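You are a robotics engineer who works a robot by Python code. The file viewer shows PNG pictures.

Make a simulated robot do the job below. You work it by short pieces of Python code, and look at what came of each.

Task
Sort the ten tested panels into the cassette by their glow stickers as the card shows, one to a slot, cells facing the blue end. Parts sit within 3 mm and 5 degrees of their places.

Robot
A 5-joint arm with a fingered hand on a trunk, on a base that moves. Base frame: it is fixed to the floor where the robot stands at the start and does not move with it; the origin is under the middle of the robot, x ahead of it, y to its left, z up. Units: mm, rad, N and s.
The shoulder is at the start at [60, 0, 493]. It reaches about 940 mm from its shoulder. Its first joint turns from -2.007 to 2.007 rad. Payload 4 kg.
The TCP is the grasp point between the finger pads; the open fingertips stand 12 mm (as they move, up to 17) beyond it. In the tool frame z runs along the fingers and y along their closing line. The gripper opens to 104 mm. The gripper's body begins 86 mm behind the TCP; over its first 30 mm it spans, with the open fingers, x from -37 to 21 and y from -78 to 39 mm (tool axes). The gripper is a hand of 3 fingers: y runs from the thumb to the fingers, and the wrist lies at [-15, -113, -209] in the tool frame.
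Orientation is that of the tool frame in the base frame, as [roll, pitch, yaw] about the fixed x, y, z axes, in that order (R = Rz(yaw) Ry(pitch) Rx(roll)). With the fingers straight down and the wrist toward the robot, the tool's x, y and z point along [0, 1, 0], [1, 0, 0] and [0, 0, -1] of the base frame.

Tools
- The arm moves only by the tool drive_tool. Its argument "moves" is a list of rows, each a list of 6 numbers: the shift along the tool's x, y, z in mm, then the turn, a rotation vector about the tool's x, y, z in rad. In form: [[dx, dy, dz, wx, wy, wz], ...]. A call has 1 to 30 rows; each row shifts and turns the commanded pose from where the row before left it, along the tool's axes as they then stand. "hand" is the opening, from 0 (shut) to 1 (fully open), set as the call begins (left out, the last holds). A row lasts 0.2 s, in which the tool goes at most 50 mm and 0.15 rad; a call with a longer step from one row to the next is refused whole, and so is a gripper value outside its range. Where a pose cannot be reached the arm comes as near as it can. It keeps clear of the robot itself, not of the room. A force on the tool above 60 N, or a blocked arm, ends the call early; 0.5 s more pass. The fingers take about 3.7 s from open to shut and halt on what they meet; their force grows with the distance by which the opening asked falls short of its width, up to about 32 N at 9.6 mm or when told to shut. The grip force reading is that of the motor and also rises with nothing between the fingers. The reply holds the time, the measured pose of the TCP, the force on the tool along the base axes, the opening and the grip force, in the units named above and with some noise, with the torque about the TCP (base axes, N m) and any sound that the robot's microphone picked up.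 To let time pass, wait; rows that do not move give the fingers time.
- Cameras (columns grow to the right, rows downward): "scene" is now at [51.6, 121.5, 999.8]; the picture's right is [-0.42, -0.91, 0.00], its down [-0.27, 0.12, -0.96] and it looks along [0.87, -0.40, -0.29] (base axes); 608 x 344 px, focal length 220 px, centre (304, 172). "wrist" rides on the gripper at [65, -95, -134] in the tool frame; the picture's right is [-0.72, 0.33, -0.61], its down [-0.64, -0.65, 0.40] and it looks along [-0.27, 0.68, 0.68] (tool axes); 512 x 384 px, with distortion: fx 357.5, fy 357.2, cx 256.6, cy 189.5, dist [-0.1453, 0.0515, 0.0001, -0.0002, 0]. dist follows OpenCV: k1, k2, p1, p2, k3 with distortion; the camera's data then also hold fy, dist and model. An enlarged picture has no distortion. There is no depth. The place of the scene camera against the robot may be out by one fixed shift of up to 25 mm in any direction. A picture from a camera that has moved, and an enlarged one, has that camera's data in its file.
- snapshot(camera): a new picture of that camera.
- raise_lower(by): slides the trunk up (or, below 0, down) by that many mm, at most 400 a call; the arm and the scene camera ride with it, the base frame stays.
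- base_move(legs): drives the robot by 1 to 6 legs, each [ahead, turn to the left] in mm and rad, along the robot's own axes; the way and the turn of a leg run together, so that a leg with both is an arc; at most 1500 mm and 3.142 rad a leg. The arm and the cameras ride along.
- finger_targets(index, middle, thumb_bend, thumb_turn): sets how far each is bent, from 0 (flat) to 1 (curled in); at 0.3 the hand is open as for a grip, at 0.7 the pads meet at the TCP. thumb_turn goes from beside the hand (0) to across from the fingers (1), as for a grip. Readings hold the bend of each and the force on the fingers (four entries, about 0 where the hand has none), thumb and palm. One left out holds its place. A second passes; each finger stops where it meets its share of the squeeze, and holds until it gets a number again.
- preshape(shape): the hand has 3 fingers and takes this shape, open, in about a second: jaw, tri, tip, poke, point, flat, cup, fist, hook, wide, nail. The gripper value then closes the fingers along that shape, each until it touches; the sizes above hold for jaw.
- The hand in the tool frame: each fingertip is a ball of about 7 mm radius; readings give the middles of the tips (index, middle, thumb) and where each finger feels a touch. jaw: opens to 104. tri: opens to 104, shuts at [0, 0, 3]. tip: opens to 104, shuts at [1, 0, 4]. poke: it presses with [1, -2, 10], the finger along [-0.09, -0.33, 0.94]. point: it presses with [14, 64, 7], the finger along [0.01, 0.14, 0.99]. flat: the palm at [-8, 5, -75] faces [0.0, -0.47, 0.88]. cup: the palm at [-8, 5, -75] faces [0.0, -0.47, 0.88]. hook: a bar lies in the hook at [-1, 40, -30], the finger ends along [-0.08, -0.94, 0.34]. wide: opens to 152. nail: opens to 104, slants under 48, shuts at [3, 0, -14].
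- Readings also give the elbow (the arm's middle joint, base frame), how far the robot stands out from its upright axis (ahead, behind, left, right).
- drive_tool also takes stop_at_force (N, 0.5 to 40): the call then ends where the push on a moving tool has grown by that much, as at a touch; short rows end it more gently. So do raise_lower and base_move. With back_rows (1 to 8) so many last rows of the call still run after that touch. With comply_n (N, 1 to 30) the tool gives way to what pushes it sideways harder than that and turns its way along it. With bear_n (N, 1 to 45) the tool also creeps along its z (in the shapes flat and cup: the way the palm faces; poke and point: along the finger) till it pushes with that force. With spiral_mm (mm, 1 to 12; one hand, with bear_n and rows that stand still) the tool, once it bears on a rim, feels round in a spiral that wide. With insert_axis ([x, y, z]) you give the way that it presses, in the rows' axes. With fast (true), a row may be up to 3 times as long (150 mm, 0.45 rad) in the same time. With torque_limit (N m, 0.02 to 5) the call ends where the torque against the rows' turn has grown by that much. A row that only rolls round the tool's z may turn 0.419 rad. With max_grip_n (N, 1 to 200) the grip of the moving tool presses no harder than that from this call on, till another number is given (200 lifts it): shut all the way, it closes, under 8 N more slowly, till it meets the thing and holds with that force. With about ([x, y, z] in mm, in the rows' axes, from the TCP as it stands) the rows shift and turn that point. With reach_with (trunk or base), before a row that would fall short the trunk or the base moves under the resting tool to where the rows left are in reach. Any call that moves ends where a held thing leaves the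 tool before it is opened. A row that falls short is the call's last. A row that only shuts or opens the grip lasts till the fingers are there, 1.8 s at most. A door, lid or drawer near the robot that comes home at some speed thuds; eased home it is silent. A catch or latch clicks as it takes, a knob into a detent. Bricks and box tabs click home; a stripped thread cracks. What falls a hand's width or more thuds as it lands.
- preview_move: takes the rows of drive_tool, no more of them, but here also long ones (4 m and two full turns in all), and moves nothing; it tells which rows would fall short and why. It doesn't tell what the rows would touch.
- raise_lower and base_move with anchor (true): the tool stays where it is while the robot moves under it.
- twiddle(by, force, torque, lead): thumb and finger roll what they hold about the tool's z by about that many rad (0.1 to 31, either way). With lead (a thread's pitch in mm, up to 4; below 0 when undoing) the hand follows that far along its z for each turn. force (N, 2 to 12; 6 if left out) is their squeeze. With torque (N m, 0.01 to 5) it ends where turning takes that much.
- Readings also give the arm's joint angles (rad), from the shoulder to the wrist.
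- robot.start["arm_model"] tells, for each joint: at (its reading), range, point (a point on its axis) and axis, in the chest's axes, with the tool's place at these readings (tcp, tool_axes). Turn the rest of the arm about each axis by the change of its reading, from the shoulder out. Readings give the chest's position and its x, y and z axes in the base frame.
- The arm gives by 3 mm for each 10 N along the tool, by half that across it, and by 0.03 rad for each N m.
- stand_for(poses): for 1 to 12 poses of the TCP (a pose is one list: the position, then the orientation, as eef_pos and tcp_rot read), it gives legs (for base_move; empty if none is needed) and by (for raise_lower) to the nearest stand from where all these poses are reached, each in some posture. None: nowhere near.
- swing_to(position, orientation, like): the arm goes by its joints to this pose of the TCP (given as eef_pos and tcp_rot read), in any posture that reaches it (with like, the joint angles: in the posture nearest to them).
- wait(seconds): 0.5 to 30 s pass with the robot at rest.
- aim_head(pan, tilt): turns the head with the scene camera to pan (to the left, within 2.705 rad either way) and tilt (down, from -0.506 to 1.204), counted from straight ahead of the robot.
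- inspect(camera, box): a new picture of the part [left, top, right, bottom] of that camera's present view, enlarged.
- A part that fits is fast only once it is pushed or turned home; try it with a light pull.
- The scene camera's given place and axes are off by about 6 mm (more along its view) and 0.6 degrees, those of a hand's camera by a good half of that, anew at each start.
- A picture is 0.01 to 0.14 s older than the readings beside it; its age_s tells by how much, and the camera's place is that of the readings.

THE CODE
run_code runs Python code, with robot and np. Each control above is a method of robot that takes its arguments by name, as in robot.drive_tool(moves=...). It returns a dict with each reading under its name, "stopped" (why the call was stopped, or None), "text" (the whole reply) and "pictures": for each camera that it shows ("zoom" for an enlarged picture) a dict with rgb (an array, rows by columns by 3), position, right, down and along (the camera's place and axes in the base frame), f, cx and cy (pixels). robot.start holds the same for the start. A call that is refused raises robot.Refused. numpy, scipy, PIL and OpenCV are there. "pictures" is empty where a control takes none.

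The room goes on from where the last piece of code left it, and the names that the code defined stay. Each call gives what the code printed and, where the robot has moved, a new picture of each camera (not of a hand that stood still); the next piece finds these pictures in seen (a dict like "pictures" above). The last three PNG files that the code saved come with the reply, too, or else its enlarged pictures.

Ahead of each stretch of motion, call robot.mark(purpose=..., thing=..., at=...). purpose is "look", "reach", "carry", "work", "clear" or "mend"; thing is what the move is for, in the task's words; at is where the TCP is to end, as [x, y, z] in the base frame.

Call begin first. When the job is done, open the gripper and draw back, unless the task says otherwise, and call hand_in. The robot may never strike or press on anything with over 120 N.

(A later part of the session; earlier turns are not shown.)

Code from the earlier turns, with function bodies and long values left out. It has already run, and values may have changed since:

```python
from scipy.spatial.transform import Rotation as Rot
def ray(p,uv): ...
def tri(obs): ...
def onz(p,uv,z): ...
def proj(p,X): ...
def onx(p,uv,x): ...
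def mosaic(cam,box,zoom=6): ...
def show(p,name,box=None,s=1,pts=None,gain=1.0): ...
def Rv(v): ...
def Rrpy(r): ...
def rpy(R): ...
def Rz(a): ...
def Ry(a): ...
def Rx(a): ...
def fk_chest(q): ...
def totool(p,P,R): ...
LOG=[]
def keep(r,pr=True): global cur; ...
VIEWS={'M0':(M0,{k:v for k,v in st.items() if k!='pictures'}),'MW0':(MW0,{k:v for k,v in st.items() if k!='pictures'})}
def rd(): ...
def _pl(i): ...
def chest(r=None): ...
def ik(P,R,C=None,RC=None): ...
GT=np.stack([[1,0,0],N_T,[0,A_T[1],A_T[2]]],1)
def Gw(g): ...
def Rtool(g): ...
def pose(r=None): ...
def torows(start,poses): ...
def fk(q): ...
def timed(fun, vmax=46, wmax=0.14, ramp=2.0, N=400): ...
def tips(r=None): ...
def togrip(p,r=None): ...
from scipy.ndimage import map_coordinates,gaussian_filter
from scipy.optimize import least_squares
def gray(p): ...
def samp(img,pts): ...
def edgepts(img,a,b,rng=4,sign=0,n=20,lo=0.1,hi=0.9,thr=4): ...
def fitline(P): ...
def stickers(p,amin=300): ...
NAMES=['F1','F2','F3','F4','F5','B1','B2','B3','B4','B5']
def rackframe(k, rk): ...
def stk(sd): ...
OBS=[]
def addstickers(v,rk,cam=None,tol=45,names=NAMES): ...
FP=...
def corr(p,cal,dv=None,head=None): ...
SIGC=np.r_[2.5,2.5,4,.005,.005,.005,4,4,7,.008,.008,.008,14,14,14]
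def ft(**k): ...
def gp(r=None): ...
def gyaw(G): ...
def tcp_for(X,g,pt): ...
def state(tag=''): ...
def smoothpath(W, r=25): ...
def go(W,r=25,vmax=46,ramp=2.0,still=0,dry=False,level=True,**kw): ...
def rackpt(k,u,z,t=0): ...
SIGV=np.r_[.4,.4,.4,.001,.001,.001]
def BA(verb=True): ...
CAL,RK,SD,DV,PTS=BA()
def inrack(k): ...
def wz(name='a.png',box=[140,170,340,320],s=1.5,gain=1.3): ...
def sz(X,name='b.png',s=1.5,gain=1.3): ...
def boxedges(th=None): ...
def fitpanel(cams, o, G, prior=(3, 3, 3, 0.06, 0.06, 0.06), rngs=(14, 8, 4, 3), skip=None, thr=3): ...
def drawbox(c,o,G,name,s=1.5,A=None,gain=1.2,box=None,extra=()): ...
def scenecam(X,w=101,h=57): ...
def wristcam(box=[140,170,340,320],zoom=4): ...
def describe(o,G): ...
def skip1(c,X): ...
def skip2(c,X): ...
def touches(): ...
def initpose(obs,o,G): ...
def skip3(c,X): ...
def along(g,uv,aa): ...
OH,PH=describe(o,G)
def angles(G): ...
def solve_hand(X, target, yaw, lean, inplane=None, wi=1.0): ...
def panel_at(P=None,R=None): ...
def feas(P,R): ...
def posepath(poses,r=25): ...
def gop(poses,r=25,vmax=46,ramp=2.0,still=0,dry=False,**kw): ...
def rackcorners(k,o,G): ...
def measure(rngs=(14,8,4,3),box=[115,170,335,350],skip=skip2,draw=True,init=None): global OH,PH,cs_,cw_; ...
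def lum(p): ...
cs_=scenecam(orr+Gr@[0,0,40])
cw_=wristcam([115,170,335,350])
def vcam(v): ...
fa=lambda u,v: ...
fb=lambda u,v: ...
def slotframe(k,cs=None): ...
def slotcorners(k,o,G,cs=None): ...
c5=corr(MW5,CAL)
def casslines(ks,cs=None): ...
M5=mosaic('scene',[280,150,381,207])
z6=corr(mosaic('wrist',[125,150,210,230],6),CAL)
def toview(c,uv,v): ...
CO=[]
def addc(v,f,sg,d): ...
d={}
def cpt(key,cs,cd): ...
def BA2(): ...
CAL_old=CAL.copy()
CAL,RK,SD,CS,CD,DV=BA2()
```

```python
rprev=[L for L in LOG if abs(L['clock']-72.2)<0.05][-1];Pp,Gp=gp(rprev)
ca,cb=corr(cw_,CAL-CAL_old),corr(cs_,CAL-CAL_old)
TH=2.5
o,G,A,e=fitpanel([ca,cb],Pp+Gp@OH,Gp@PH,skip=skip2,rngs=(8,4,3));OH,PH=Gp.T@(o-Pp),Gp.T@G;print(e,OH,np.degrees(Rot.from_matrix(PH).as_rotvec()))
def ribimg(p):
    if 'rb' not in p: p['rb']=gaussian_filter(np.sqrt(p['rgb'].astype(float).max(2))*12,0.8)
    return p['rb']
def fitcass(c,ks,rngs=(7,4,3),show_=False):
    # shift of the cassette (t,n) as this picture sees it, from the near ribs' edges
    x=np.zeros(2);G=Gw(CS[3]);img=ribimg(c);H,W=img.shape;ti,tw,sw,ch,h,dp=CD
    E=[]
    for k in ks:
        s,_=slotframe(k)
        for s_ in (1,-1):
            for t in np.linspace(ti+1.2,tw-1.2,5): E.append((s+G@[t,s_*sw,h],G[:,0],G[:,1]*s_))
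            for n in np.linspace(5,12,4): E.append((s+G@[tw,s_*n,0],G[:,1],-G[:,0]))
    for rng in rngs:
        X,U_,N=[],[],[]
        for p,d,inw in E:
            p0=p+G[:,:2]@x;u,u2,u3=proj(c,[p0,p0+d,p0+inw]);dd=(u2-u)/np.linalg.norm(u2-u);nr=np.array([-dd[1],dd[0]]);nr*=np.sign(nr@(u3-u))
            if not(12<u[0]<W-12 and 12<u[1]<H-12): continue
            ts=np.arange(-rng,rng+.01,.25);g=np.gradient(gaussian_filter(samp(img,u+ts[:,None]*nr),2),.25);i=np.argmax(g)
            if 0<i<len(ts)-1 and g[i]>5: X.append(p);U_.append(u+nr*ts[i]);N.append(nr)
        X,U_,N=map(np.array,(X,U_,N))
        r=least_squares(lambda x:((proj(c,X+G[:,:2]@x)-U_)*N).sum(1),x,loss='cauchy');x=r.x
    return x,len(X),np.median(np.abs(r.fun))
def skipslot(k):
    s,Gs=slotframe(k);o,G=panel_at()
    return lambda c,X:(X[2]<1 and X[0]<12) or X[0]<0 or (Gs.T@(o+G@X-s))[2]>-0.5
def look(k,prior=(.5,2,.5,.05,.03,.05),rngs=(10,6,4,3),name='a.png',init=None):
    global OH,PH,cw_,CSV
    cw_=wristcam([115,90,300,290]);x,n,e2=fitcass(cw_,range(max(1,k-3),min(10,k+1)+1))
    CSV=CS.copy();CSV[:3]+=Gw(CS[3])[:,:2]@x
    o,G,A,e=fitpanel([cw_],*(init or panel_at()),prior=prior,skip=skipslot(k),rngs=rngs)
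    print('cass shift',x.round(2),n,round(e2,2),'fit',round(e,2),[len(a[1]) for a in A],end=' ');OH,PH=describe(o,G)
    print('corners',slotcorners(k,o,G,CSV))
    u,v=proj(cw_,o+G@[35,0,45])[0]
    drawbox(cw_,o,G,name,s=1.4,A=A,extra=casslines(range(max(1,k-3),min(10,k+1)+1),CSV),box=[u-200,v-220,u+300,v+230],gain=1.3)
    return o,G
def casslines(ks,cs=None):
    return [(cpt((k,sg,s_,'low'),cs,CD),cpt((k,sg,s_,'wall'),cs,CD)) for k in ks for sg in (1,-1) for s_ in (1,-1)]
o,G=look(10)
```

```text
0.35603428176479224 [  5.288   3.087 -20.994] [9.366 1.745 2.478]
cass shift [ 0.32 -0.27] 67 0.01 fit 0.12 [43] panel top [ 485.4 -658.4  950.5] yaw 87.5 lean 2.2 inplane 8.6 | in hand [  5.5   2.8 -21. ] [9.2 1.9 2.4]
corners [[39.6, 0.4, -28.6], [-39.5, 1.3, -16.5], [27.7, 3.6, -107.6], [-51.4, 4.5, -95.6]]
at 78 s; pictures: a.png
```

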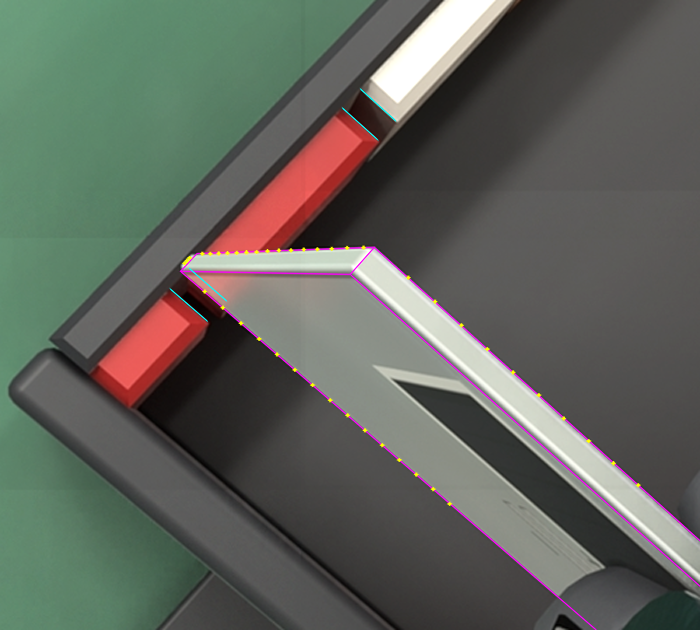

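```python
MOV=[]
def gop(poses,r=25,vmax=46,ramp=2.0,still=0,dry=False,**kw):
    p0=pose();ps=[feas(*p) for p in timed(posepath([p0]+list(poses),r),vmax=vmax,ramp=ramp)]
    return run(ps,still,dry,**kw)
def run(ps,still=0,dry=False,**kw):
    p0=pose();qs=[ik(*p) for p in [p0]+ps]
    mg=min(q[2] for q in qs[1:]);rows=torows(p0,ps)+[[0.]*6]*still
    assert mg>0.03 and len(rows)<=30,(mg,len(rows))
    pv=robot.preview_move(moves=rows)['text']
    if dry or not pv.startswith('every row'):
        print(len(rows),mg,pv);assert dry;return ps
    j0=np.array(cur['joint angles'])
    keep(robot.drive_tool(moves=rows,**kw),False)
    Q=np.array([q[0] for q in qs])[:,[0,1,3,5,6]];qe=ik(*pose())[0][[0,1,3,5,6]]
    MOV.append(dict(Q=Q,qe=qe,j0=j0,j1=np.array(cur['joint angles']),stopped=cur['stopped']))
    print('dq',((Q[-1]-Q[0])*1e3).round(1),'last',((Q[-1]-Q[max(0,len(Q)-3)])*1e3).round(1),'qerr',((qe-Q[-1])*1e3).round(1))
    state('err %s'%(pose()[0]-ps[-1][0]).round(1));return ps
s,Gs=slotframe(10,CSV)
gop([solve_hand((0,TH/2,80),s+Gs@[0.2,0,-7.5],CS[3],np.radians(2.2))],vmax=5)
o,G=look(10)
```

```text
dq [  0.7  15.3  16.1 -28.8  10.8] last [ 0.2  4.   3.7 -7.1  2.7] qerr [ 3.4 -3.4  7.2 -7.8 -9. ]
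err [-1.5 -1.5 -0.5] t 79.7 P [ 487.  -661.   913.2] yaw 89.0 a [-6.45  7.28] F [0.4, 0.7, 0.2] ff [6.6, 0.1, 0.0, 0.1, 6.7, 0.0] 6.7 idx [ 4.  11.5 -8.3] th [ 2.7 -5.3 -1.8] d [ 1.3 16.8 -6.5] chestz 993.0  ['touch: [[3.1, -0.6, -7.9], -, [2.8, -0.3, -2.3]]']
cass shift [-0.19 -0.45] 68 0.27 fit 0.34 [33] panel top [ 482.7 -660.7  935. ] yaw 87.6 lean 0.7 inplane 7.0 | in hand [  6.8   2.9 -21. ] [7.7 0.3 1.8]
corners [[40.7, 0.2, -11.6], [-38.7, 1.3, -1.9], [30.9, 1.3, -91.0], [-48.5, 2.4, -81.3]]
at 80 s; pictures: scene, wrist, a.png
```

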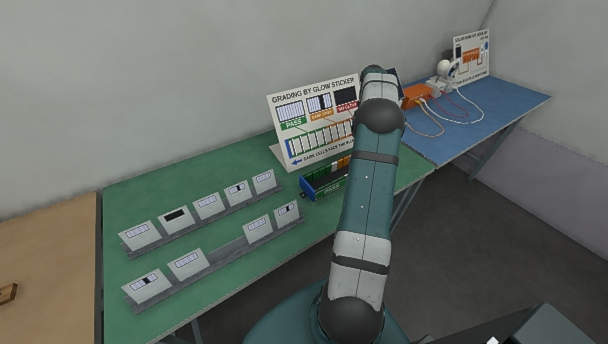

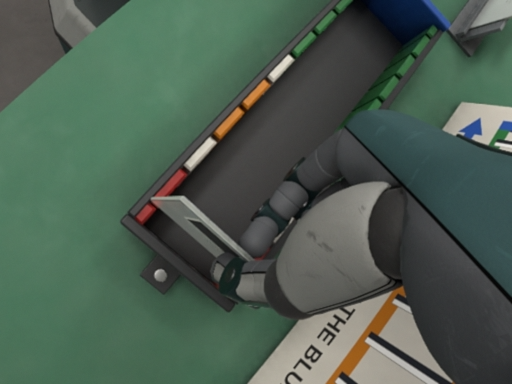

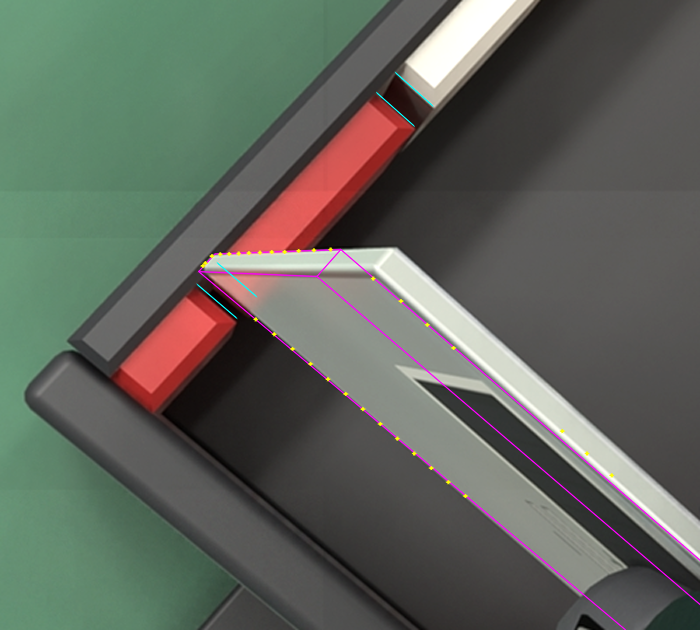

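```python
ms=[]
for v in VIEWS:
    if v.startswith('MW'):
        g=togrip(corr(VIEWS[v][0],CAL),VIEWS[v][1]);ms.append(np.r_[g['position'],g['right'],g['down'],g['along']])
ms=np.array(ms);print(ms[:,:3],ms[:,3:].std(0)*1e3)
MP=ms[:,:3].mean(0);MR=Rot.from_matrix(ms[:,3:].mean(0).reshape(3,3).T).as_matrix()
def pose(r=None):
    r=r or cur
    if 'fine' in r: return r['fine']
    return np.array(r['eef_pos'],float),Rrpy(r['tcp_rot'])
def wristcam(box=[140,170,340,320],zoom=4):
    c=corr(mosaic('wrist',box,zoom),CAL)
    # the picture's place is the newest reading of the hand: take the hand's pose from it
    Gh=np.stack([c['right'],c['down'],c['along']],1)@MR.T;P=c['position']-Gh@MP
    c['dpose']=P-np.array(cur['eef_pos']);cur['fine']=(P,Gh@GT.T)
    return c
def lum(p):
    if 'l' not in p:
        c=p['rgb'].astype(float);v=c.min(2)-0.8*np.clip(c.max(2)-c.min(2)-22,0,40);v=np.where(v>120,120+(v-120)*0.5,v)
        p['l']=gaussian_filter(v,0.8)
    return p['l']
def fitpanel(cams,o,G,prior=(3,3,3,.06,.06,.06),rngs=(14,8,4,3),skip=None,thr=2.5,x0=None):
    o0,G0=o.copy(),G.copy();x=np.zeros(6) if x0 is None else np.array(x0,float)
    fr=lambda x:(o0+G0@x[:3]+G0@[0,0,13]-G0@Rv(x[3:])@[0,0,13],G0@Rv(x[3:]))
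    for rng in rngs:
        o,G=fr(x);M=[]
        for ci,c in enumerate(cams):
            cp=G.T@(c['position']-o);img=lum(c);H,W=img.shape;ctr=proj(c,o+G@[0,TH/2,40])[0]
            for a,b,n1,n2 in boxedges():
                if ((cp-a)@n1)*((cp-a)@n2)>=0: continue
                L=np.linalg.norm(b-a);ua,ub=proj(c,[o+G@a,o+G@b]);ln=np.linalg.norm(ub-ua);d=(ub-ua)/ln;nr=np.array([-d[1],d[0]])
                if nr@(ctr-ua)<0: nr=-nr
                for s in (np.linspace(0.04,0.96,int(np.clip(ln/8,8,36))) if L>10 else (0.3,0.4,0.5,0.6,0.7)):
                    X=a+(b-a)*s;u=proj(c,o+G@X)[0]
                    if not(5<u[0]<W-5 and 5<u[1]<H-5) or (skip and skip(c,X)): continue
                    rr=rng if c['cam']=='wrist' else max(3,rng/2)
                    ts=np.arange(-rr,rr+0.01,0.25);g=np.gradient(gaussian_filter(samp(img,u+ts[:,None]*nr),2),0.25)
                    pk=np.where((g[1:-1]>=g[:-2])&(g[1:-1]>g[2:])&(g[1:-1]>max(thr,0.5*g.max())))[0]
                    if len(pk): M.append((ci,X,u+nr*ts[pk[0]+1],nr))
        by=[[m for m in M if m[0]==ci] for ci in range(len(cams))]
        A=[(c,np.array([m[1] for m in b]),np.array([m[2] for m in b]),np.array([m[3] for m in b])) for c,b in zip(cams,by) if b]
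        def res(x):
            o,G=fr(x);return np.concatenate([((proj(c,o+X@G.T)-U)*N).sum(1)/(1.0 if c['cam']=='wrist' else 2.0) for c,X,U,N in A]+[x/np.array(prior)])
        s=least_squares(res,x,loss='cauchy',f_scale=max(1,rng/6),x_scale=prior);x=s.x
    o,G=fr(x);fitpanel.inl=int((np.abs(s.fun[:-6])<0.7).sum())
    return o,G,A,np.median(np.abs(s.fun))
OH=np.array([5.5,2.8,-21.]);PH=Rv(np.radians([9.2,1.9,2.4]))
def look(k,prior=(.5,2,.5,.05,.03,.05),rngs=(6,4,3),name='a.png',x0=None):
    global OH,PH,cw_,CSV
    cw_=wristcam([115,90,300,290]);x,n,e2=fitcass(cw_,range(max(1,k-3),min(10,k+1)+1))
    CSV=CS.copy();CSV[:3]+=Gw(CS[3])[:,:2]@x
    o,G,A,e=fitpanel([cw_],*panel_at(),prior=prior,skip=skipslot(k),rngs=rngs,x0=x0)
    print('dpose',cw_['dpose'].round(1),'cass shift',x.round(2),n,round(e2,2),'fit',round(e,2),fitpanel.inl,end=' ');OH,PH=describe(o,G)
    print('corners',slotcorners(k,o,G,CSV))
    u,v=proj(cw_,o+G@[35,0,45])[0]
    drawbox(cw_,o,G,name,s=1.3,A=A,extra=casslines(range(max(1,k-3),min(10,k+1)+1),CSV),box=[u-170,v-170,u+280,v+200],gain=1.3)
    return o,G
o,G=look(10)
```

```text
[[  62.405    9.515 -163.408]
 [  62.696   11.351 -162.249]
 [  63.32     9.97  -163.711]
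 [  65.691    7.909 -161.945]
 [  64.44     8.003 -161.699]] [0.764 0.873 1.07  0.899 0.745 0.952 1.143 0.916 0.353]
dpose [0.8 0.7 1.7] cass shift [-0.18 -0.44] 68 0.26 fit 0.28 38 panel top [ 483.6 -660.6  936.6] yaw 87.0 lean 1.0 inplane 7.6 | in hand [  6.6   2.3 -21. ] [8.1 1.  2.4]
corners [[40.6, 0.3, -13.8], [-38.7, 0.6, -3.2], [29.9, 1.8, -93.1], [-49.3, 2.1, -82.5]]
at 80 s; pictures: a.png
```

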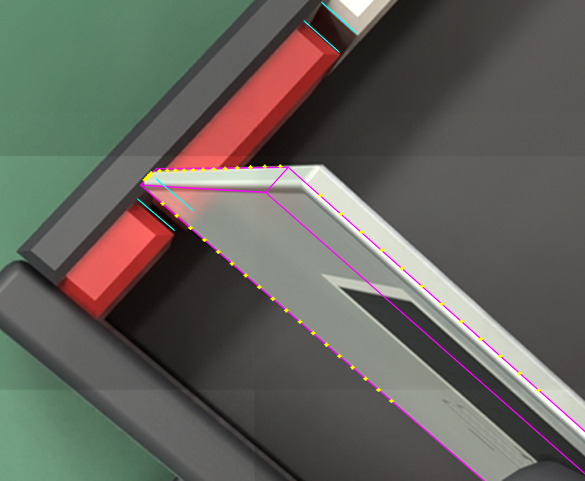

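```python
MOUNT=[]
def finepose(r):
    w=robot.snapshot(camera='wrist')['pictures']['wrist'];w['cam']='wrist';c=corr(w,CAL)
    Gh=np.stack([c['right'],c['down'],c['along']],1)@MR.T;P=c['position']-Gh@MP
    MOUNT.append(Gh.T@(P-np.array(r['eef_pos'])))
    return P,Gh@GT.T
def keep(r,pr=True):
    global cur
    cur=r;cur['fine']=finepose(r);LOG.append({k:v for k,v in r.items() if k!='pictures'})
    if pr: print(r['text'])
    return r
print([finepose(cur)[0].round(2) for i in range(3)])
OH=np.array([5.5,2.8,-21.])+MP-ms[-1,:3];PH=Rv(np.radians([9.2,1.9,2.4]))
o,G=look(10)
```

```text
[array([ 487.8 , -660.28,  914.86]), array([ 487.8 , -660.28,  914.86]), array([ 487.8 , -660.28,  914.86])]
dpose [0.8 0.7 1.7] cass shift [-0.19 -0.44] 68 0.26 fit 0.26 40 panel top [ 485.4 -659.   937.5] yaw 87.2 lean 2.2 inplane 8.9 | in hand [  4.9   4.  -21.8] [9.3 2.3 2.3]
corners [[40.5, 0.2, -15.8], [-38.6, 0.6, -3.4], [28.1, 3.5, -94.8], [-50.9, 3.8, -82.4]]
at 80 s; pictures: a.png
```

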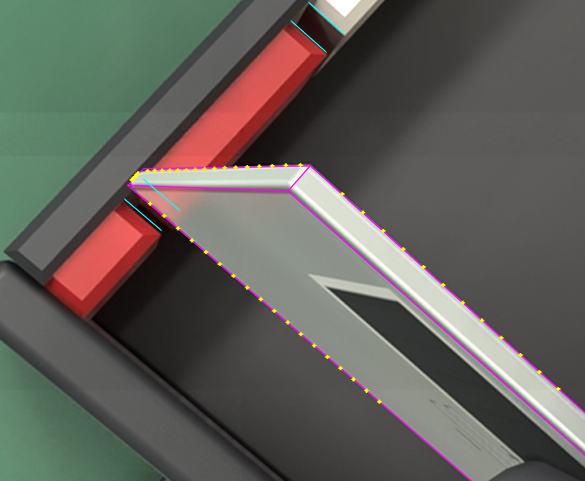

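```python
s,Gs=slotframe(10,CSV)
p1=solve_hand((0,TH/2,80),s+Gs@[0.2,0,-3],CS[3],np.radians(3.5))
p2=solve_hand((0,TH/2,80),s+Gs@[0.3,-0.3,7.8],CS[3],np.radians(4.2));print(slotcorners(10,*panel_at(*p2),CSV))
gop([p1,p2],r=3,vmax=3,stop_at_force=3)
o,G=look(10,rngs=(10,6,4,3))
```

```text
[[40.0, -0.3, 2.8], [-39.4, -0.3, 12.8], [30.0, 5.6, -76.3], [-49.3, 5.6, -66.4]]
dq [  -0.7  -36.1  110.  -119.     1. ] last [  0.1  -2.8  12.8 -14.7  -0.6] qerr [  0.5  -1.6 -13.7  23.   -1.9]
err [-0.6  0.6  5.8] t 81.5 P [ 486.233 -658.405  903.573] yaw 88.9 a [-4.97  5.76] F [0.2, 0.1, 0.4] ff [6.4, 0.0, 0.0, 0.0, 6.5, 0.0] 6.9 idx [ 4.  11.5 -8.3] th [ 2.7 -5.3 -1.8] d [ 1.3 16.8 -6.5] chestz 993.0 stopped in row 7: the force on the tool changed by as much as was asked; the commanded pose now lies on the row's line, as far along as the tool got ['touch: [[4.6, -1.0, -8.0], -, [2.4, 0.3, -0.4]]']
dpose [-0.5 -1.  -0.4] cass shift [ 0.66 -0.79] 64 0.25 fit 0.27 30 panel top [ 483.4 -656.3  926. ] yaw 86.7 lean 4.6 inplane 8.0 | in hand [  4.8   4.2 -21.8] [10.   2.9  2.7]
corners [[40.6, 0.4, -3.7], [-38.6, -0.1, 7.5], [29.5, 6.8, -82.6], [-49.7, 6.3, -71.5]]
at 82 s; pictures: scene, wrist, a.png
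```

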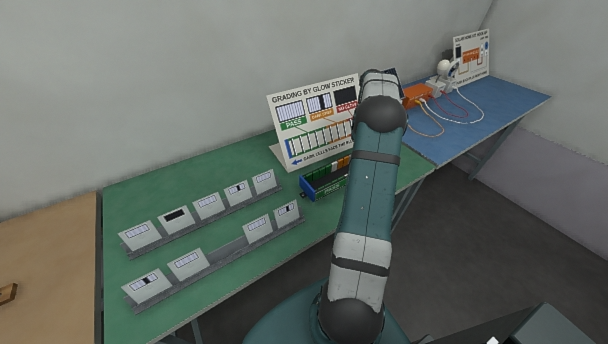

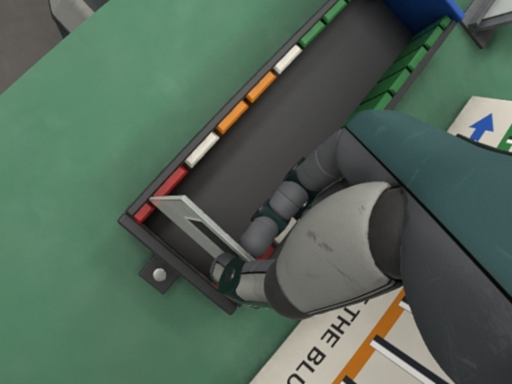

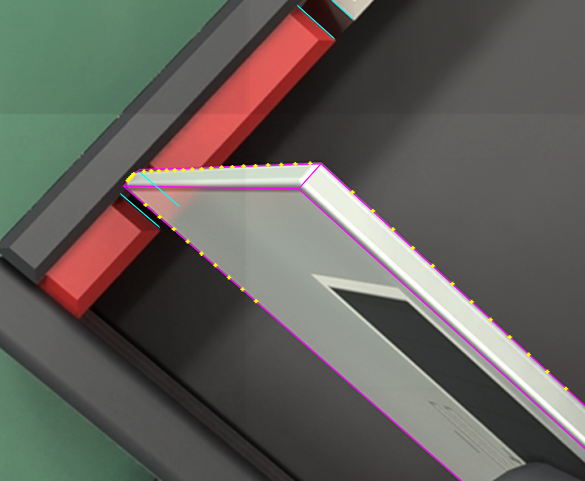

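```python
P,R=pose()
gop([(P+Gs@[-0.6,-0.7,6.8],R)],vmax=2.5,still=2,stop_at_force=5)
o,G=look(10,rngs=(10,6,4,3))
```

```text
dq [ -0.4   8.6   4.4 -13.    0.4] last [ 0.   2.9  1.4 -4.3 -0. ] qerr [ 0.5 -4.6 -6.7 15.2  0.2]
err [-0.6  1.   5.2] t 82.8 P [ 486.223 -658.14   901.981] yaw 88.8 a [-5.11  5.93] F [2.2, 0.1, 2.6] ff [6.7, 0.0, 0.1, 0.0, 6.8, 0.0] 6.9 idx [ 4.  11.5 -8.3] th [ 2.7 -5.3 -1.8] d [ 1.3 16.8 -6.5] chestz 993.0 stopped in row 4: the force on the tool changed by as much as was asked; the commanded pose now lies on the row's line, as far along as the tool got ['touch: [[3.2, -0.4, -7.6], -, [2.9, -0.4, -0.9]]']
dpose [-1.7 -0.1  0.2] cass shift [0.88 0.33] 64 0.24 fit 0.26 31 panel top [ 484.1 -656.2  924.3] yaw 86.8 lean 4.1 inplane 8.7 | in hand [  4.2   4.2 -21.7] [9.7 3.5 2.7]
corners [[40.8, 0.0, -2.6], [-38.3, -0.4, 9.5], [28.6, 5.8, -81.5], [-50.5, 5.4, -69.3]]
at 83 s; pictures: scene, wrist, a.png
```

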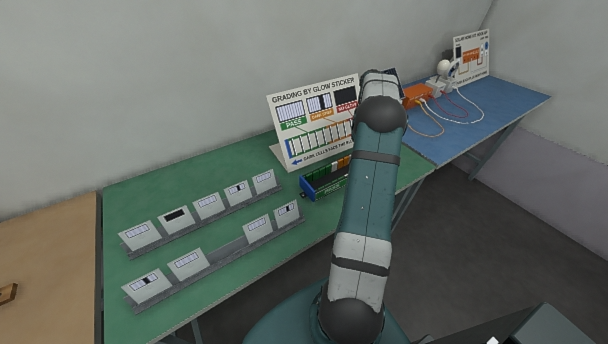

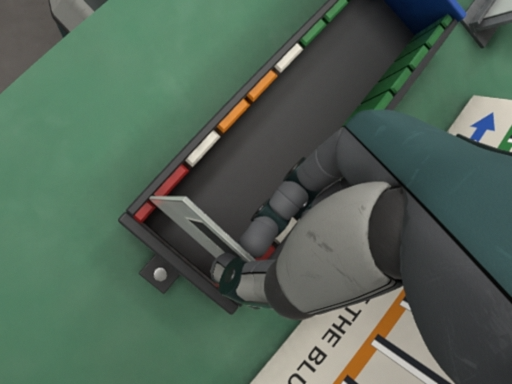

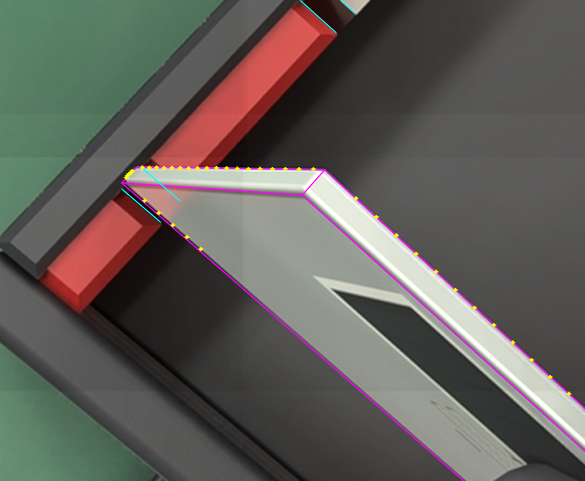

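```python
print(cur['torque'],cur['force'],cur.get('mean force'))
Gh_=np.stack([ca['right'],ca['down'],ca['along']],1)@MR.T;P_=ca['position']-Gh_@MP
for c in (ca,cb): c.pop('l',None)
o_,G_,A,e=fitpanel([ca,cb],Pp+Gp@[5.288,3.087,-20.994],Gp@Rv(np.radians([9.366,1.745,2.478])),skip=skip2,rngs=(4,3));print(e,Gh_.T@(o_-P_),np.degrees(Rot.from_matrix(Gh_.T@G_).as_rotvec()),P_-Pp)
z6=corr(mosaic('wrist',[120,165,205,229],6),CAL);drawbox(z6,None,None,'a.png',s=2,gain=1.8)
```

```text
[-0.02, 0.0, 0.02] [2.2, 0.1, 2.6] None
0.30843379977126134 [  4.744   3.978 -20.975] [9.413 1.89  2.511] [-0.887  0.425  0.011]
at 83 s; pictures: a.png
```

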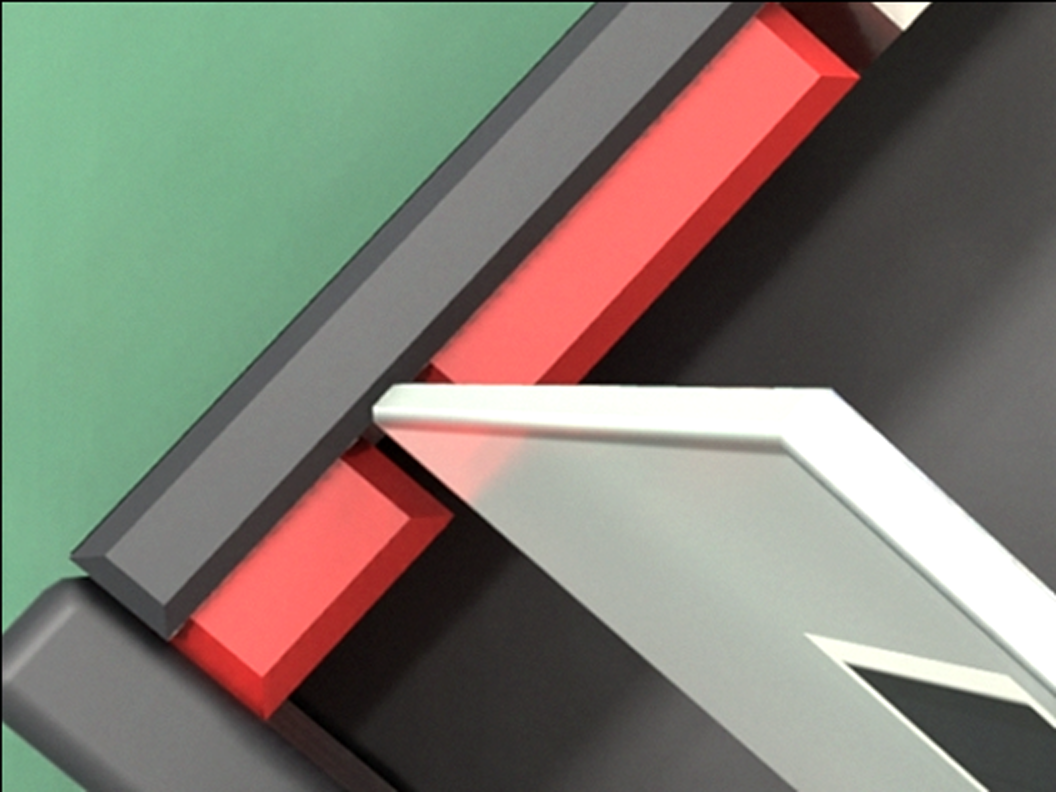

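```python
OH=OH+np.array([-0.15,0,1.3])   # depth corrected by the touch
print(slotcorners(10,*panel_at()))
s,Gs=slotframe(10);o,G=panel_at();B=o+G@[40,TH/2,80]
p1=solve_hand((40,TH/2,80),B+Gs@[-1.5,0,-0.5],CS[3],np.radians(8))
p2=(p1[0]+Gs@[0,-0.5,3.3],p1[1])
print(slotcorners(10,*panel_at(*p1)),slotcorners(10,*panel_at(*p2)))
gop([p1,p2],r=1,vmax=3)
o,G=look(10,rngs=(10,6,4,3));print(cur['torque'],slotcorners(10,o,G))
```

```text
[[41.6, 0.5, -1.3], [-37.5, 0.1, 10.8], [29.4, 6.3, -80.2], [-49.6, 5.9, -68.0]]
[[40.1, 0.5, -1.8], [-39.6, 0.5, 5.2], [33.1, 11.6, -80.7], [-46.5, 11.6, -73.7]] [[40.1, -0.0, 1.5], [-39.6, -0.0, 8.5], [33.1, 11.1, -77.4], [-46.5, 11.1, -70.4]]
dq [  -2.3  -92.3  158.1 -158.2  -10.3] last [ 0.5  1.8  5.  -8.6 -0.7] qerr [-1.4 -4.9 -0.1  4.2  5.2]
err [0.3 1.2 3. ] t 84.0 P [ 484.731 -653.133  905.291] yaw 89.3 a [-1.63  1.9 ] F [4.0, 0.5, 4.2] ff [6.7, 0.0, 0.1, 0.1, 7.0, 0.0] 6.9 idx [ 4.  11.5 -8.3] th [ 2.7 -5.3 -1.8] d [ 1.3 16.8 -6.5] chestz 993.1  ['touch: [[3.7, -0.8, -7.6], -, [2.7, -0.5, -1.1]]']
dpose [-0.6  1.6  1.7] cass shift [0.43 1.22] 63 0.28 fit 0.24 31 panel top [ 481.6 -649.6  925.9] yaw 86.7 lean 8.3 inplane 6.1 | in hand [  3.7   4.2 -20.4] [10.   4.6  2.8]
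corners [[40.6, -0.1, -2.4], [-38.9, -0.7, 6.1], [32.1, 11.5, -81.1], [-47.4, 10.9, -72.6]]
[0.02, 0.05, -0.02] [[41.1, 1.1, -2.4], [-38.5, 0.5, 6.1], [32.5, 12.7, -81.1], [-47.0, 12.1, -72.6]]
at 84 s; pictures: scene, wrist, a.png
```

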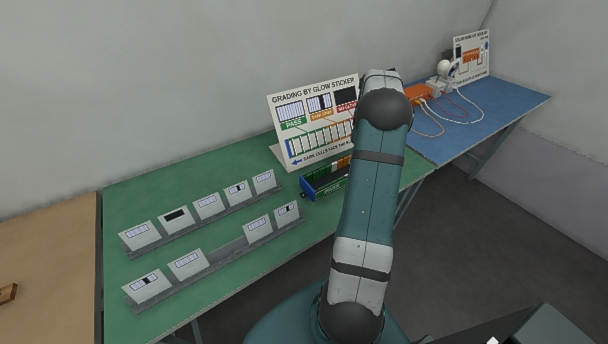

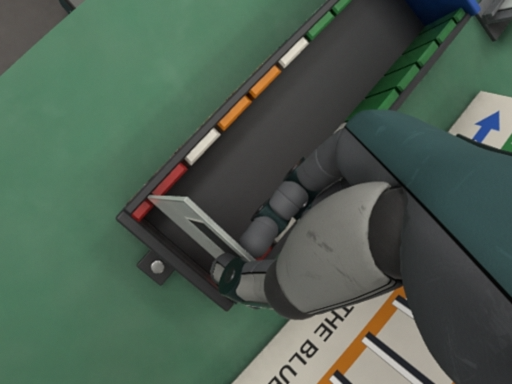

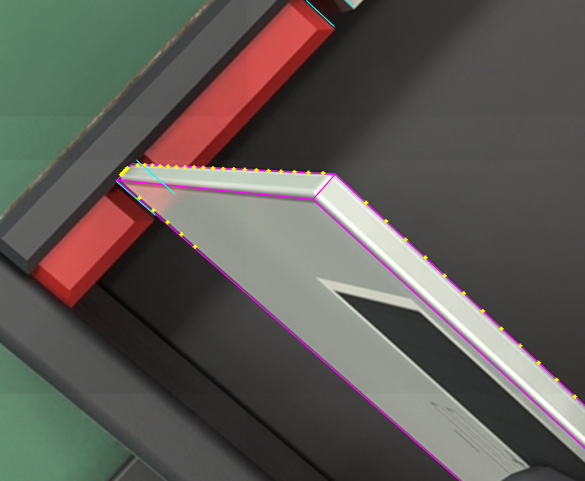

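```python
o,G=panel_at();B=o+G@[40,TH/2,80]
P,R=pose();off=Gs@[-0.6,0,-1.8]
p0=(P+off+[0,0,1.2],R)
p1=solve_hand((40,TH/2,80),B+off+Gs@[-0.5,0,-1.2],CS[3],np.radians(10.5))
p2=(p1[0]+Gs@[-1.5,0,0.6],p1[1])
print(slotcorners(10,*panel_at(*p2),CSV))
gop([p0,p1,p2],r=1,vmax=3)
o,G=look(10,rngs=(10,6,4,3));print(cur['torque'])
z6=corr(mosaic('wrist',[120,165,205,229],6),CAL);drawbox(z6,None,None,'b.png',s=2,gain=1.8,box=[60,100,330,310])
```

```text
[[38.0, -0.1, -4.8], [-41.8, -0.1, 0.8], [32.5, 14.5, -83.3], [-47.3, 14.5, -77.7]]
dq [ -3.9 -48.3  72.2 -75.9  -6.9] last [ -2.3 -17.4  30.2 -34.9  -2.4] qerr [  1.6   1.8   6.  -13.5  -3.1]
err [-0.  -1.3 -3.1] t 85.3 P [ 485.405 -651.908  906.104] yaw 90.0 a [ 0.6  -0.55] F [-0.1, 0.0, -0.2] ff [6.4, 0.1, 0.1, 0.1, 6.4, 0.1] 6.6 idx [ 4.  11.5 -8.3] th [ 2.7 -5.3 -1.8] d [ 1.3 16.8 -6.5] chestz 993.0  ['touch: [[3.1, -0.7, -6.9], -, [3.1, -0.4, -0.7]]']
dpose [-0.6  0.5 -1.2] cass shift [-0.03  0.16] 62 0.25 fit 0.42 35 panel top [ 481.6 -647.6  926.3] yaw 87.3 lean 10.1 inplane 4.8 | in hand [  3.6   4.1 -20.3] [9.5 5.6 2.6]
corners [[39.3, -0.1, -2.1], [-40.4, 0.2, 4.5], [32.8, 14.1, -80.6], [-46.9, 14.3, -73.9]]
[0.0, 0.0, 0.0]
at 85 s; pictures: scene, wrist, a.png, b.png
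```

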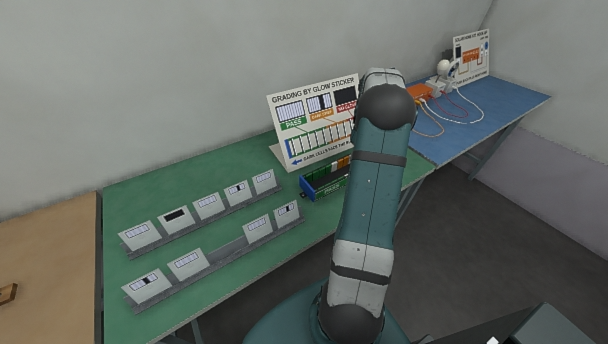

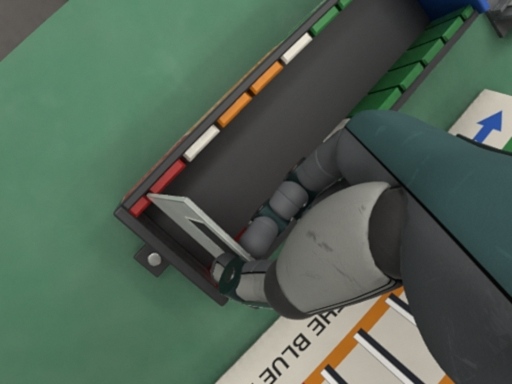

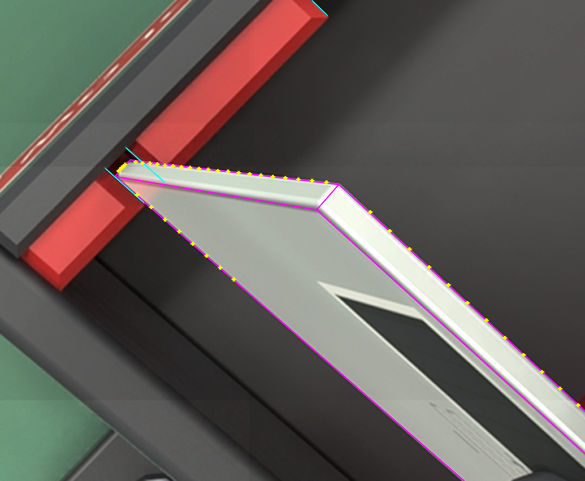

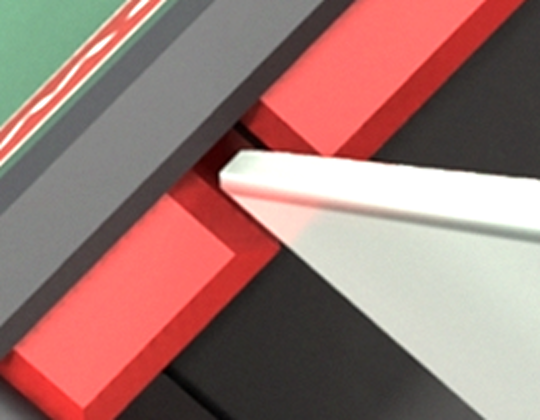

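```python
P,R=pose()
gop([(P+Gs@np.array(d),R) for d in [(0.3,-1.5,2.5),(0.8,-6,5),(5.9,-11.6,8)]],r=1.5,vmax=3)
o,G=panel_at();s,Gs=slotframe(10);pc=o+G@[0,TH/2,12];Gi=Gs;oi=pc-Gi@[0,TH/2,12]
P2,Gh2=gp();OH,PH=Gh2.T@(oi-P2),Gh2.T@Gi
o,G=look(10,rngs=(20,10,6,4,3),prior=(1.5,2,.5,.05,.05,.05));print(cur['torque'],touches())
```

```text
dq [ 20.7  20.8 -11.4  -9.3 -20.7] last [ 4.3  1.5  0.4 -1.9 -4.3] qerr [ 0.5  0.6 -3.   6.3  1.3]
err [-0.3  0.6  0.6] t 87.2 P [ 478.527 -662.596  898.698] yaw 89.9 a [ 0.43 -0.4 ] F [-0.7, 1.4, 0.2] ff [8.5, 0.0, 0.0, 0.0, 6.8, 0.1] 7.9 idx [ 4.  11.7 -7.2] th [ 8.  -5.5 -1.5] d [-4.  17.2 -5.7] chestz 993.0  ['touch: [[8.9, 1.2, -6.8], -, [4.7, -9.3, -18.2]]']
dpose [-0.7  0.6 -0.2] cass shift [ 0.66 -0.2 ] 49 0.25 fit 0.44 32 panel top [ 472.5 -659.8  919.2] yaw 86.8 lean 1.7 inplane -0.8 | in hand [  5.9   2.6 -20.6] [ 1.3 -0.3  3.2]
corners [[39.5, -0.5, 10.1], [-40.5, -0.5, 9.1], [40.6, 1.8, -69.8], [-39.4, 1.9, -70.9]]
[0.09, 0.04, -0.04] [array([ 8.9,  5.1, -4.7]), None, array([  4.7,   3.5, -20.1])]
at 87 s; pictures: scene, wrist, a.png
```

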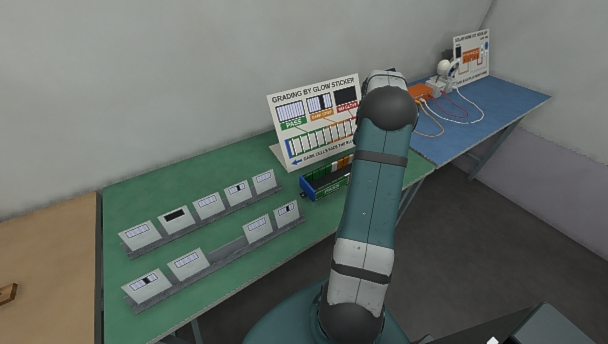

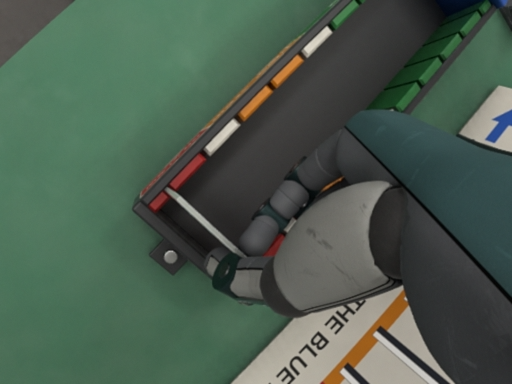

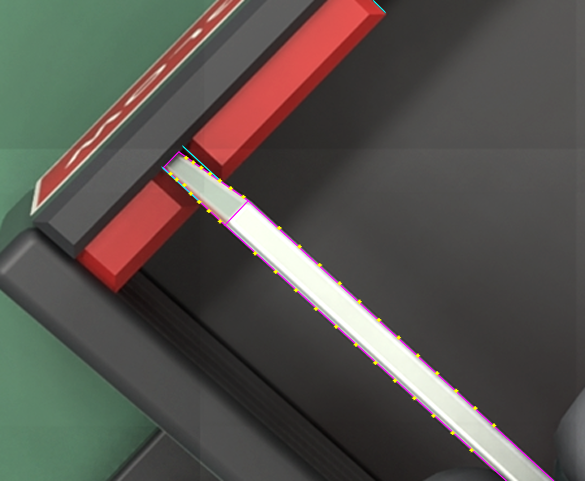

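```python
P,R=pose()
gop([(P+Gs@np.array(d),R) for d in [(-0.4,-1.5,6),(-0.4,-1.6,34)]],r=3,vmax=5,stop_at_force=4)
o,G=look(10,rngs=(14,8,4,3),prior=(1.5,2,.5,.05,.05,.05));print(cur['torque'],touches())
```

```text
dq [  0.9  40.8  31.  -71.7  -0.9] last [  0.    5.7   4.8 -10.5  -0. ] qerr [-2.1  1.4 -6.3  4.7  2.6]
err [1.7 0.  1.4] t 89.9 P [ 480.489 -664.216  866.05 ] yaw 89.9 a [ 0.39 -0.47] F [-0.2, 1.3, 2.2] ff [8.4, 0.0, 0.0, 0.1, 7.2, 0.0] 8.1 idx [ 4.  11.7 -7.2] th [ 9.2 -5.3 -0.8] d [-5.2 17.  -6.5] chestz 993.0 stopped in row 9: the force on the tool changed by as much as was asked; the commanded pose now lies on the row's line, as far along as the tool got ['touch: [[7.6, 0.3, -7.6], -, [5.0, -9.7, -18.0]]']
dpose [ 0.6 -1.  -0.7] cass shift [-0.59 -0.44] 48 0.27 fit 0.03 16 panel top [ 474.4 -661.6  886.6] yaw 86.7 lean 0.8 inplane -0.9 | in hand [  6.    2.5 -20.6] [ 0.4 -0.5  3.2]
corners [[38.6, -0.7, 42.9], [-41.4, -0.7, 41.6], [39.9, 0.4, -37.1], [-40.1, 0.4, -38.4]]
[0.08, 0.05, 0.01] [array([ 7.6,  4.8, -5.9]), None, array([  5. ,   3.1, -20.2])]
at 90 s; pictures: scene, wrist, a.png
```

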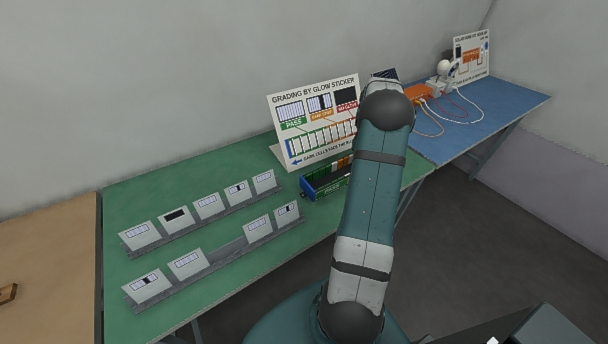

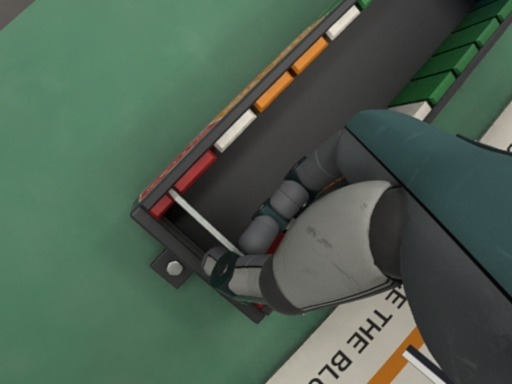

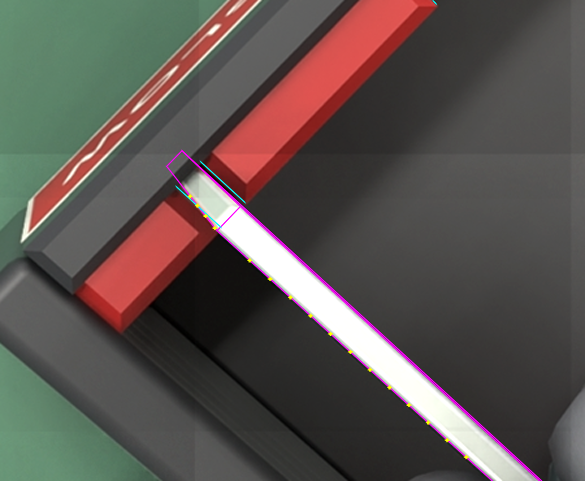

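```python
P,R=pose()
robot.mark(purpose='clear',thing='no glow panel in slot 10',at=(P+[0,0,50]).tolist())
ft(thumb_bend=0.65,thumb_turn=1.0);print(touches(),tips().round(1).tolist());state()
wz();
```

```text
{'thumb_bend': 0.65, 'thumb_turn': 1.0} t 91.2 bend [0.76, 0.97, 0.64, 1.0] F [0.1, 0.0, 0.0, 0.1, 0.0, 0.0] 0.0 open 13.4 idx [ 4.  11.7 -7.2] th [  1.4 -16.3  -6.5] d [ 2.6 28.  -0.7] 28.1 None
None [[4.0, 11.7, -7.2], [-9.1, 28.7, -44.6], [1.4, -16.3, -6.5]]
 t 91.2 P [ 479.971 -664.778  865.426] yaw 90.0 a [ 0.62 -0.51] F [0.31, 0.35, 0.03] ff [0.1, 0.0, 0.0, 0.1, 0.0, 0.0] 0.0 idx [ 4.  11.7 -7.2] th [  1.4 -16.3  -6.5] d [ 2.6 28.  -0.7] chestz 993.0  []
at 91 s; pictures: scene, wrist, a.png
```

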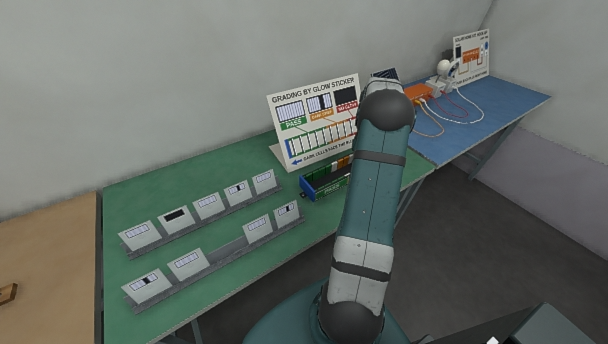

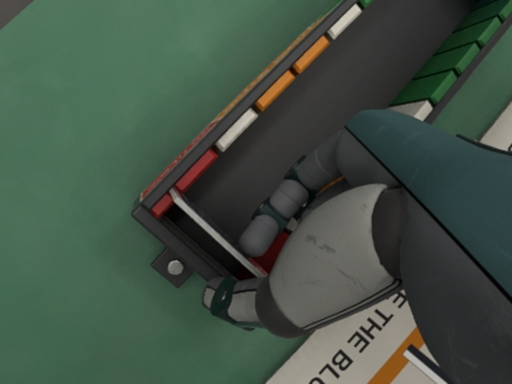

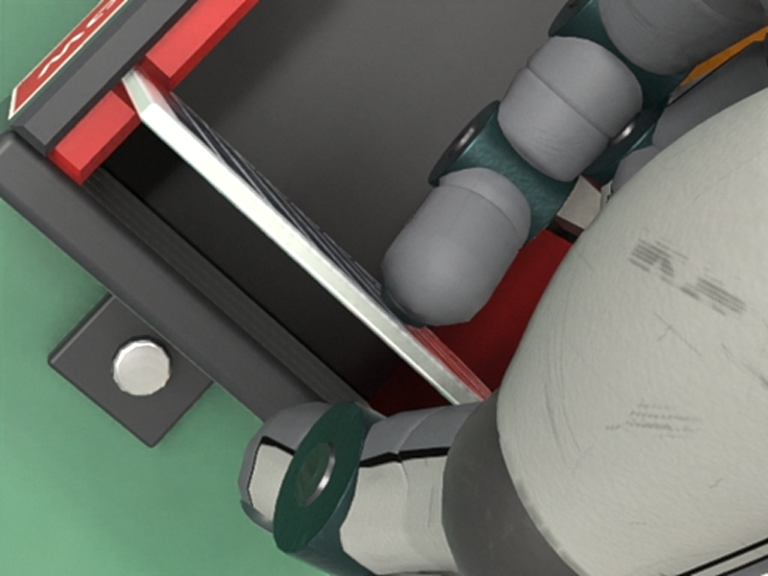

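```python
U=Gw(RK[3])[:,1];GH=RK[3]+np.radians(2.7);Gs=Gw(CS[3])
KIND={'F1':'dark strip','F2':'pass','F3':'no glow','F4':'pass','F5':'dark strip','B1':'pass','B2':'no glow','B3':'pass','B4':'dark strip','B5':'pass'}
def label(k): return '%s panel, %s row'%(KIND[k],'front' if k[0]=='F' else 'back')
def pickposes(k):
    I=tips()[0];th=tips()[2];nmid=((I[1]-7.4)+(th[1]+7.8))/2+0.8
    top=rackpt(k,1.2,0)
    over=tcp_for(top,GH,[4,nmid,12]);low=tcp_for(top,GH,[4,nmid+1,-15])
    fin=tcp_for(rackpt(k,3.5,0),GH,[4,I[1],-18.5])
    return over,low,fin
def to_next(k):
    P,R=pose();over,low,fin=pickposes(k);Rp=Rtool(GH)
    robot.mark(purpose='reach',thing=label(k),at=fin.tolist())
    a=P+Gs@[0,2,-4];b=P+Gs@[0,2,-70];c=over+[0,0,40]
    f=posepath([(P,R),(a,R),(b,R),(c,Rp),(over,Rp)],[2,35,30])
    run([feas(*p) for p in timed(f,vmax=46,ramp=3)])
    print(inrack(k))
def checkrack(k):
    c=wristcam([115,170,335,350]);o,G=rackframe(k,RK)
    o2,G2,A,e=fitpanel([c],o,G,prior=(2,2,.3,1e-4,1e-4,1e-4),rngs=(14,8,4,3),skip=lambda c,X:X[2]>70 or X[0]<15)
    print('seen shift',(G.T@(o2-o)).round(1),round(e,2),fitpanel.inl);drawbox(c,o,G,'a.png',s=0.8,A=A)
to_next('B2');checkrack('B2')
```

```text
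dq [-1227.8   -63.1    15.1    61.8  2808.8] last [ -6.2  32.8  29.  -61.9  16.3] qerr [  1.9   8.  -10.3  10.7  -3.7]
err [ 0.9 -1.1 -1. ] t 95.8 P [616.075  30.472 895.476] yaw -0.4 a [-0.44 -0.24] F [-0.1, -0.8, 0.2] ff [0.0, 0.0, 0.0, 0.0, 0.0, 0.0] 0.0 idx [ 4.  11.7 -7.2] th [  0.3 -12.3  -6.4] d [ 3.7 24.  -0.8] chestz 993.0  []
[array([ -0.4,  15.1, -18.1]), array([ -5.3,  -8.7, -17.5])]
seen shift [-1.2 -0.1 -0. ] 0.2 23
at 96 s; pictures: scene, wrist, a.png
```

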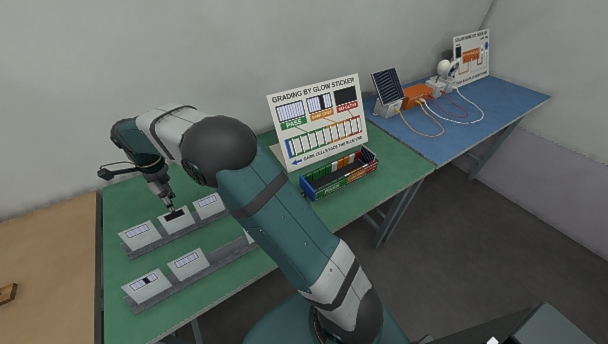

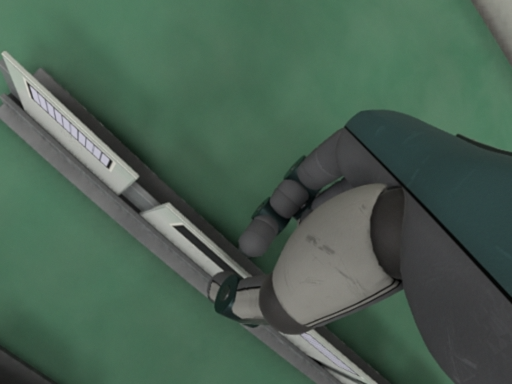

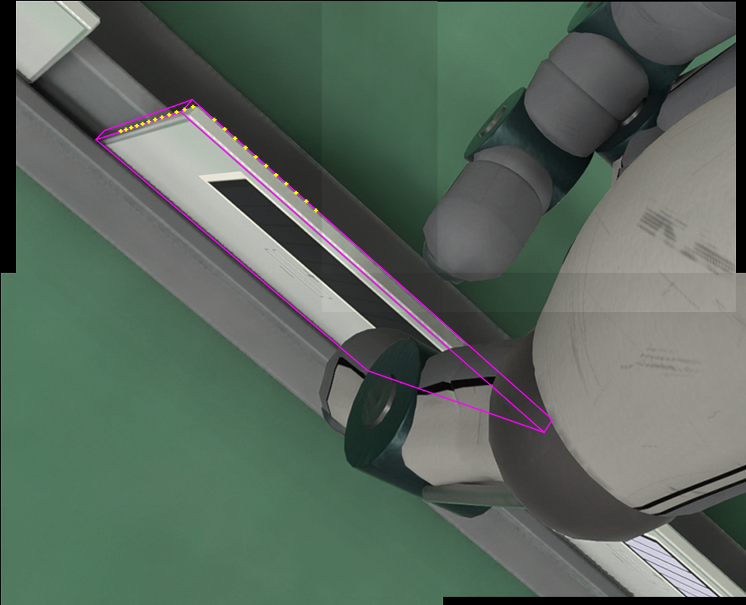

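```python
def grab(k):
    global OH,PH
    P,R=pose();over,low,fin=pickposes(k);Rp=Rtool(GH)
    mid=over+[0,0,-7]
    gop([(mid,Rp),(low,Rp),(fin,Rp)],r=[3,3],vmax=8);print(inrack(k),touches())
    u=inrack(k)[0][1];assert -1<u<7.5,u
    ft(thumb_bend=0.82,thumb_turn=1.0);print(touches(),inrack(k))
    orr,Gr=rackframe(k,RK);u=inrack(k)[0][1]
    Gi=Gr@Rx((u-7.3)/70);oi=orr+Gr@[0,0,80]-Gi@[0,0,80]
    o,G=measure(skip=skip1,init=(oi,Gi));print(rackcorners(k,o,G))
    P,Gh=gp();print('top a by rack',(Gh.T@(oi-P)).round(1))
grab('B2')
```

```text
dq [ -8.5  -4.1  94.8 -99.4  10.4] last [ -3.9 -13.1  31.6 -18.5   3.9] qerr [-3.7  1.1  2.2 -1.6  8.6]
err [-1.3  1.8 -1.3] t 97.7 P [603.237  33.368 864.717] yaw -0.8 a [-0.09 -0.04] F [-0.7, 0.0, 0.4] ff [0.1, 0.0, 0.1, 0.0, 0.0, 0.1] 0.1 idx [ 4.  11.7 -7.2] th [  0.3 -12.3  -6.4] d [ 3.7 24.  -0.8] chestz 993.0  []
[array([ 1.7,  2.1, 12.6]), array([ -3. , -21.7,  13.3])] None
{'thumb_bend': 0.82, 'thumb_turn': 1.0} t 98.7 bend [0.75, 0.97, 0.75, 1.0] F [5.6, 0.0, 0.0, 0.0, 6.1, 0.0] 6.0 open 2.6 idx [ 4.4 13.  -6. ] th [ 1.  -2.5 -0.8] d [ 3.4 15.6 -5.2] 16.7 None
[array([ 0.9,  5.6, -4.9]), None, array([1.9, 2.4, 0.4])] [array([ 3. ,  3.9, 12.3]), array([ -1.1, -11.5,  17.5])]
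fit 0.27 [27, 48] panel top [609.5  36.9 885.7] yaw -3.4 lean 11.5 inplane -1.3 | in hand [  2.8   5.8 -19.5] [11.7 -1.   2.5]
[[39.3, 1.5, 80.4], [-40.7, 1.0, 78.6], [41.1, -3.3, 0.5], [-38.9, -3.8, -1.2]]
top a by rack [  1.8   5.2 -19.2]
at 99 s; pictures: scene, wrist, a.png, b.png
```

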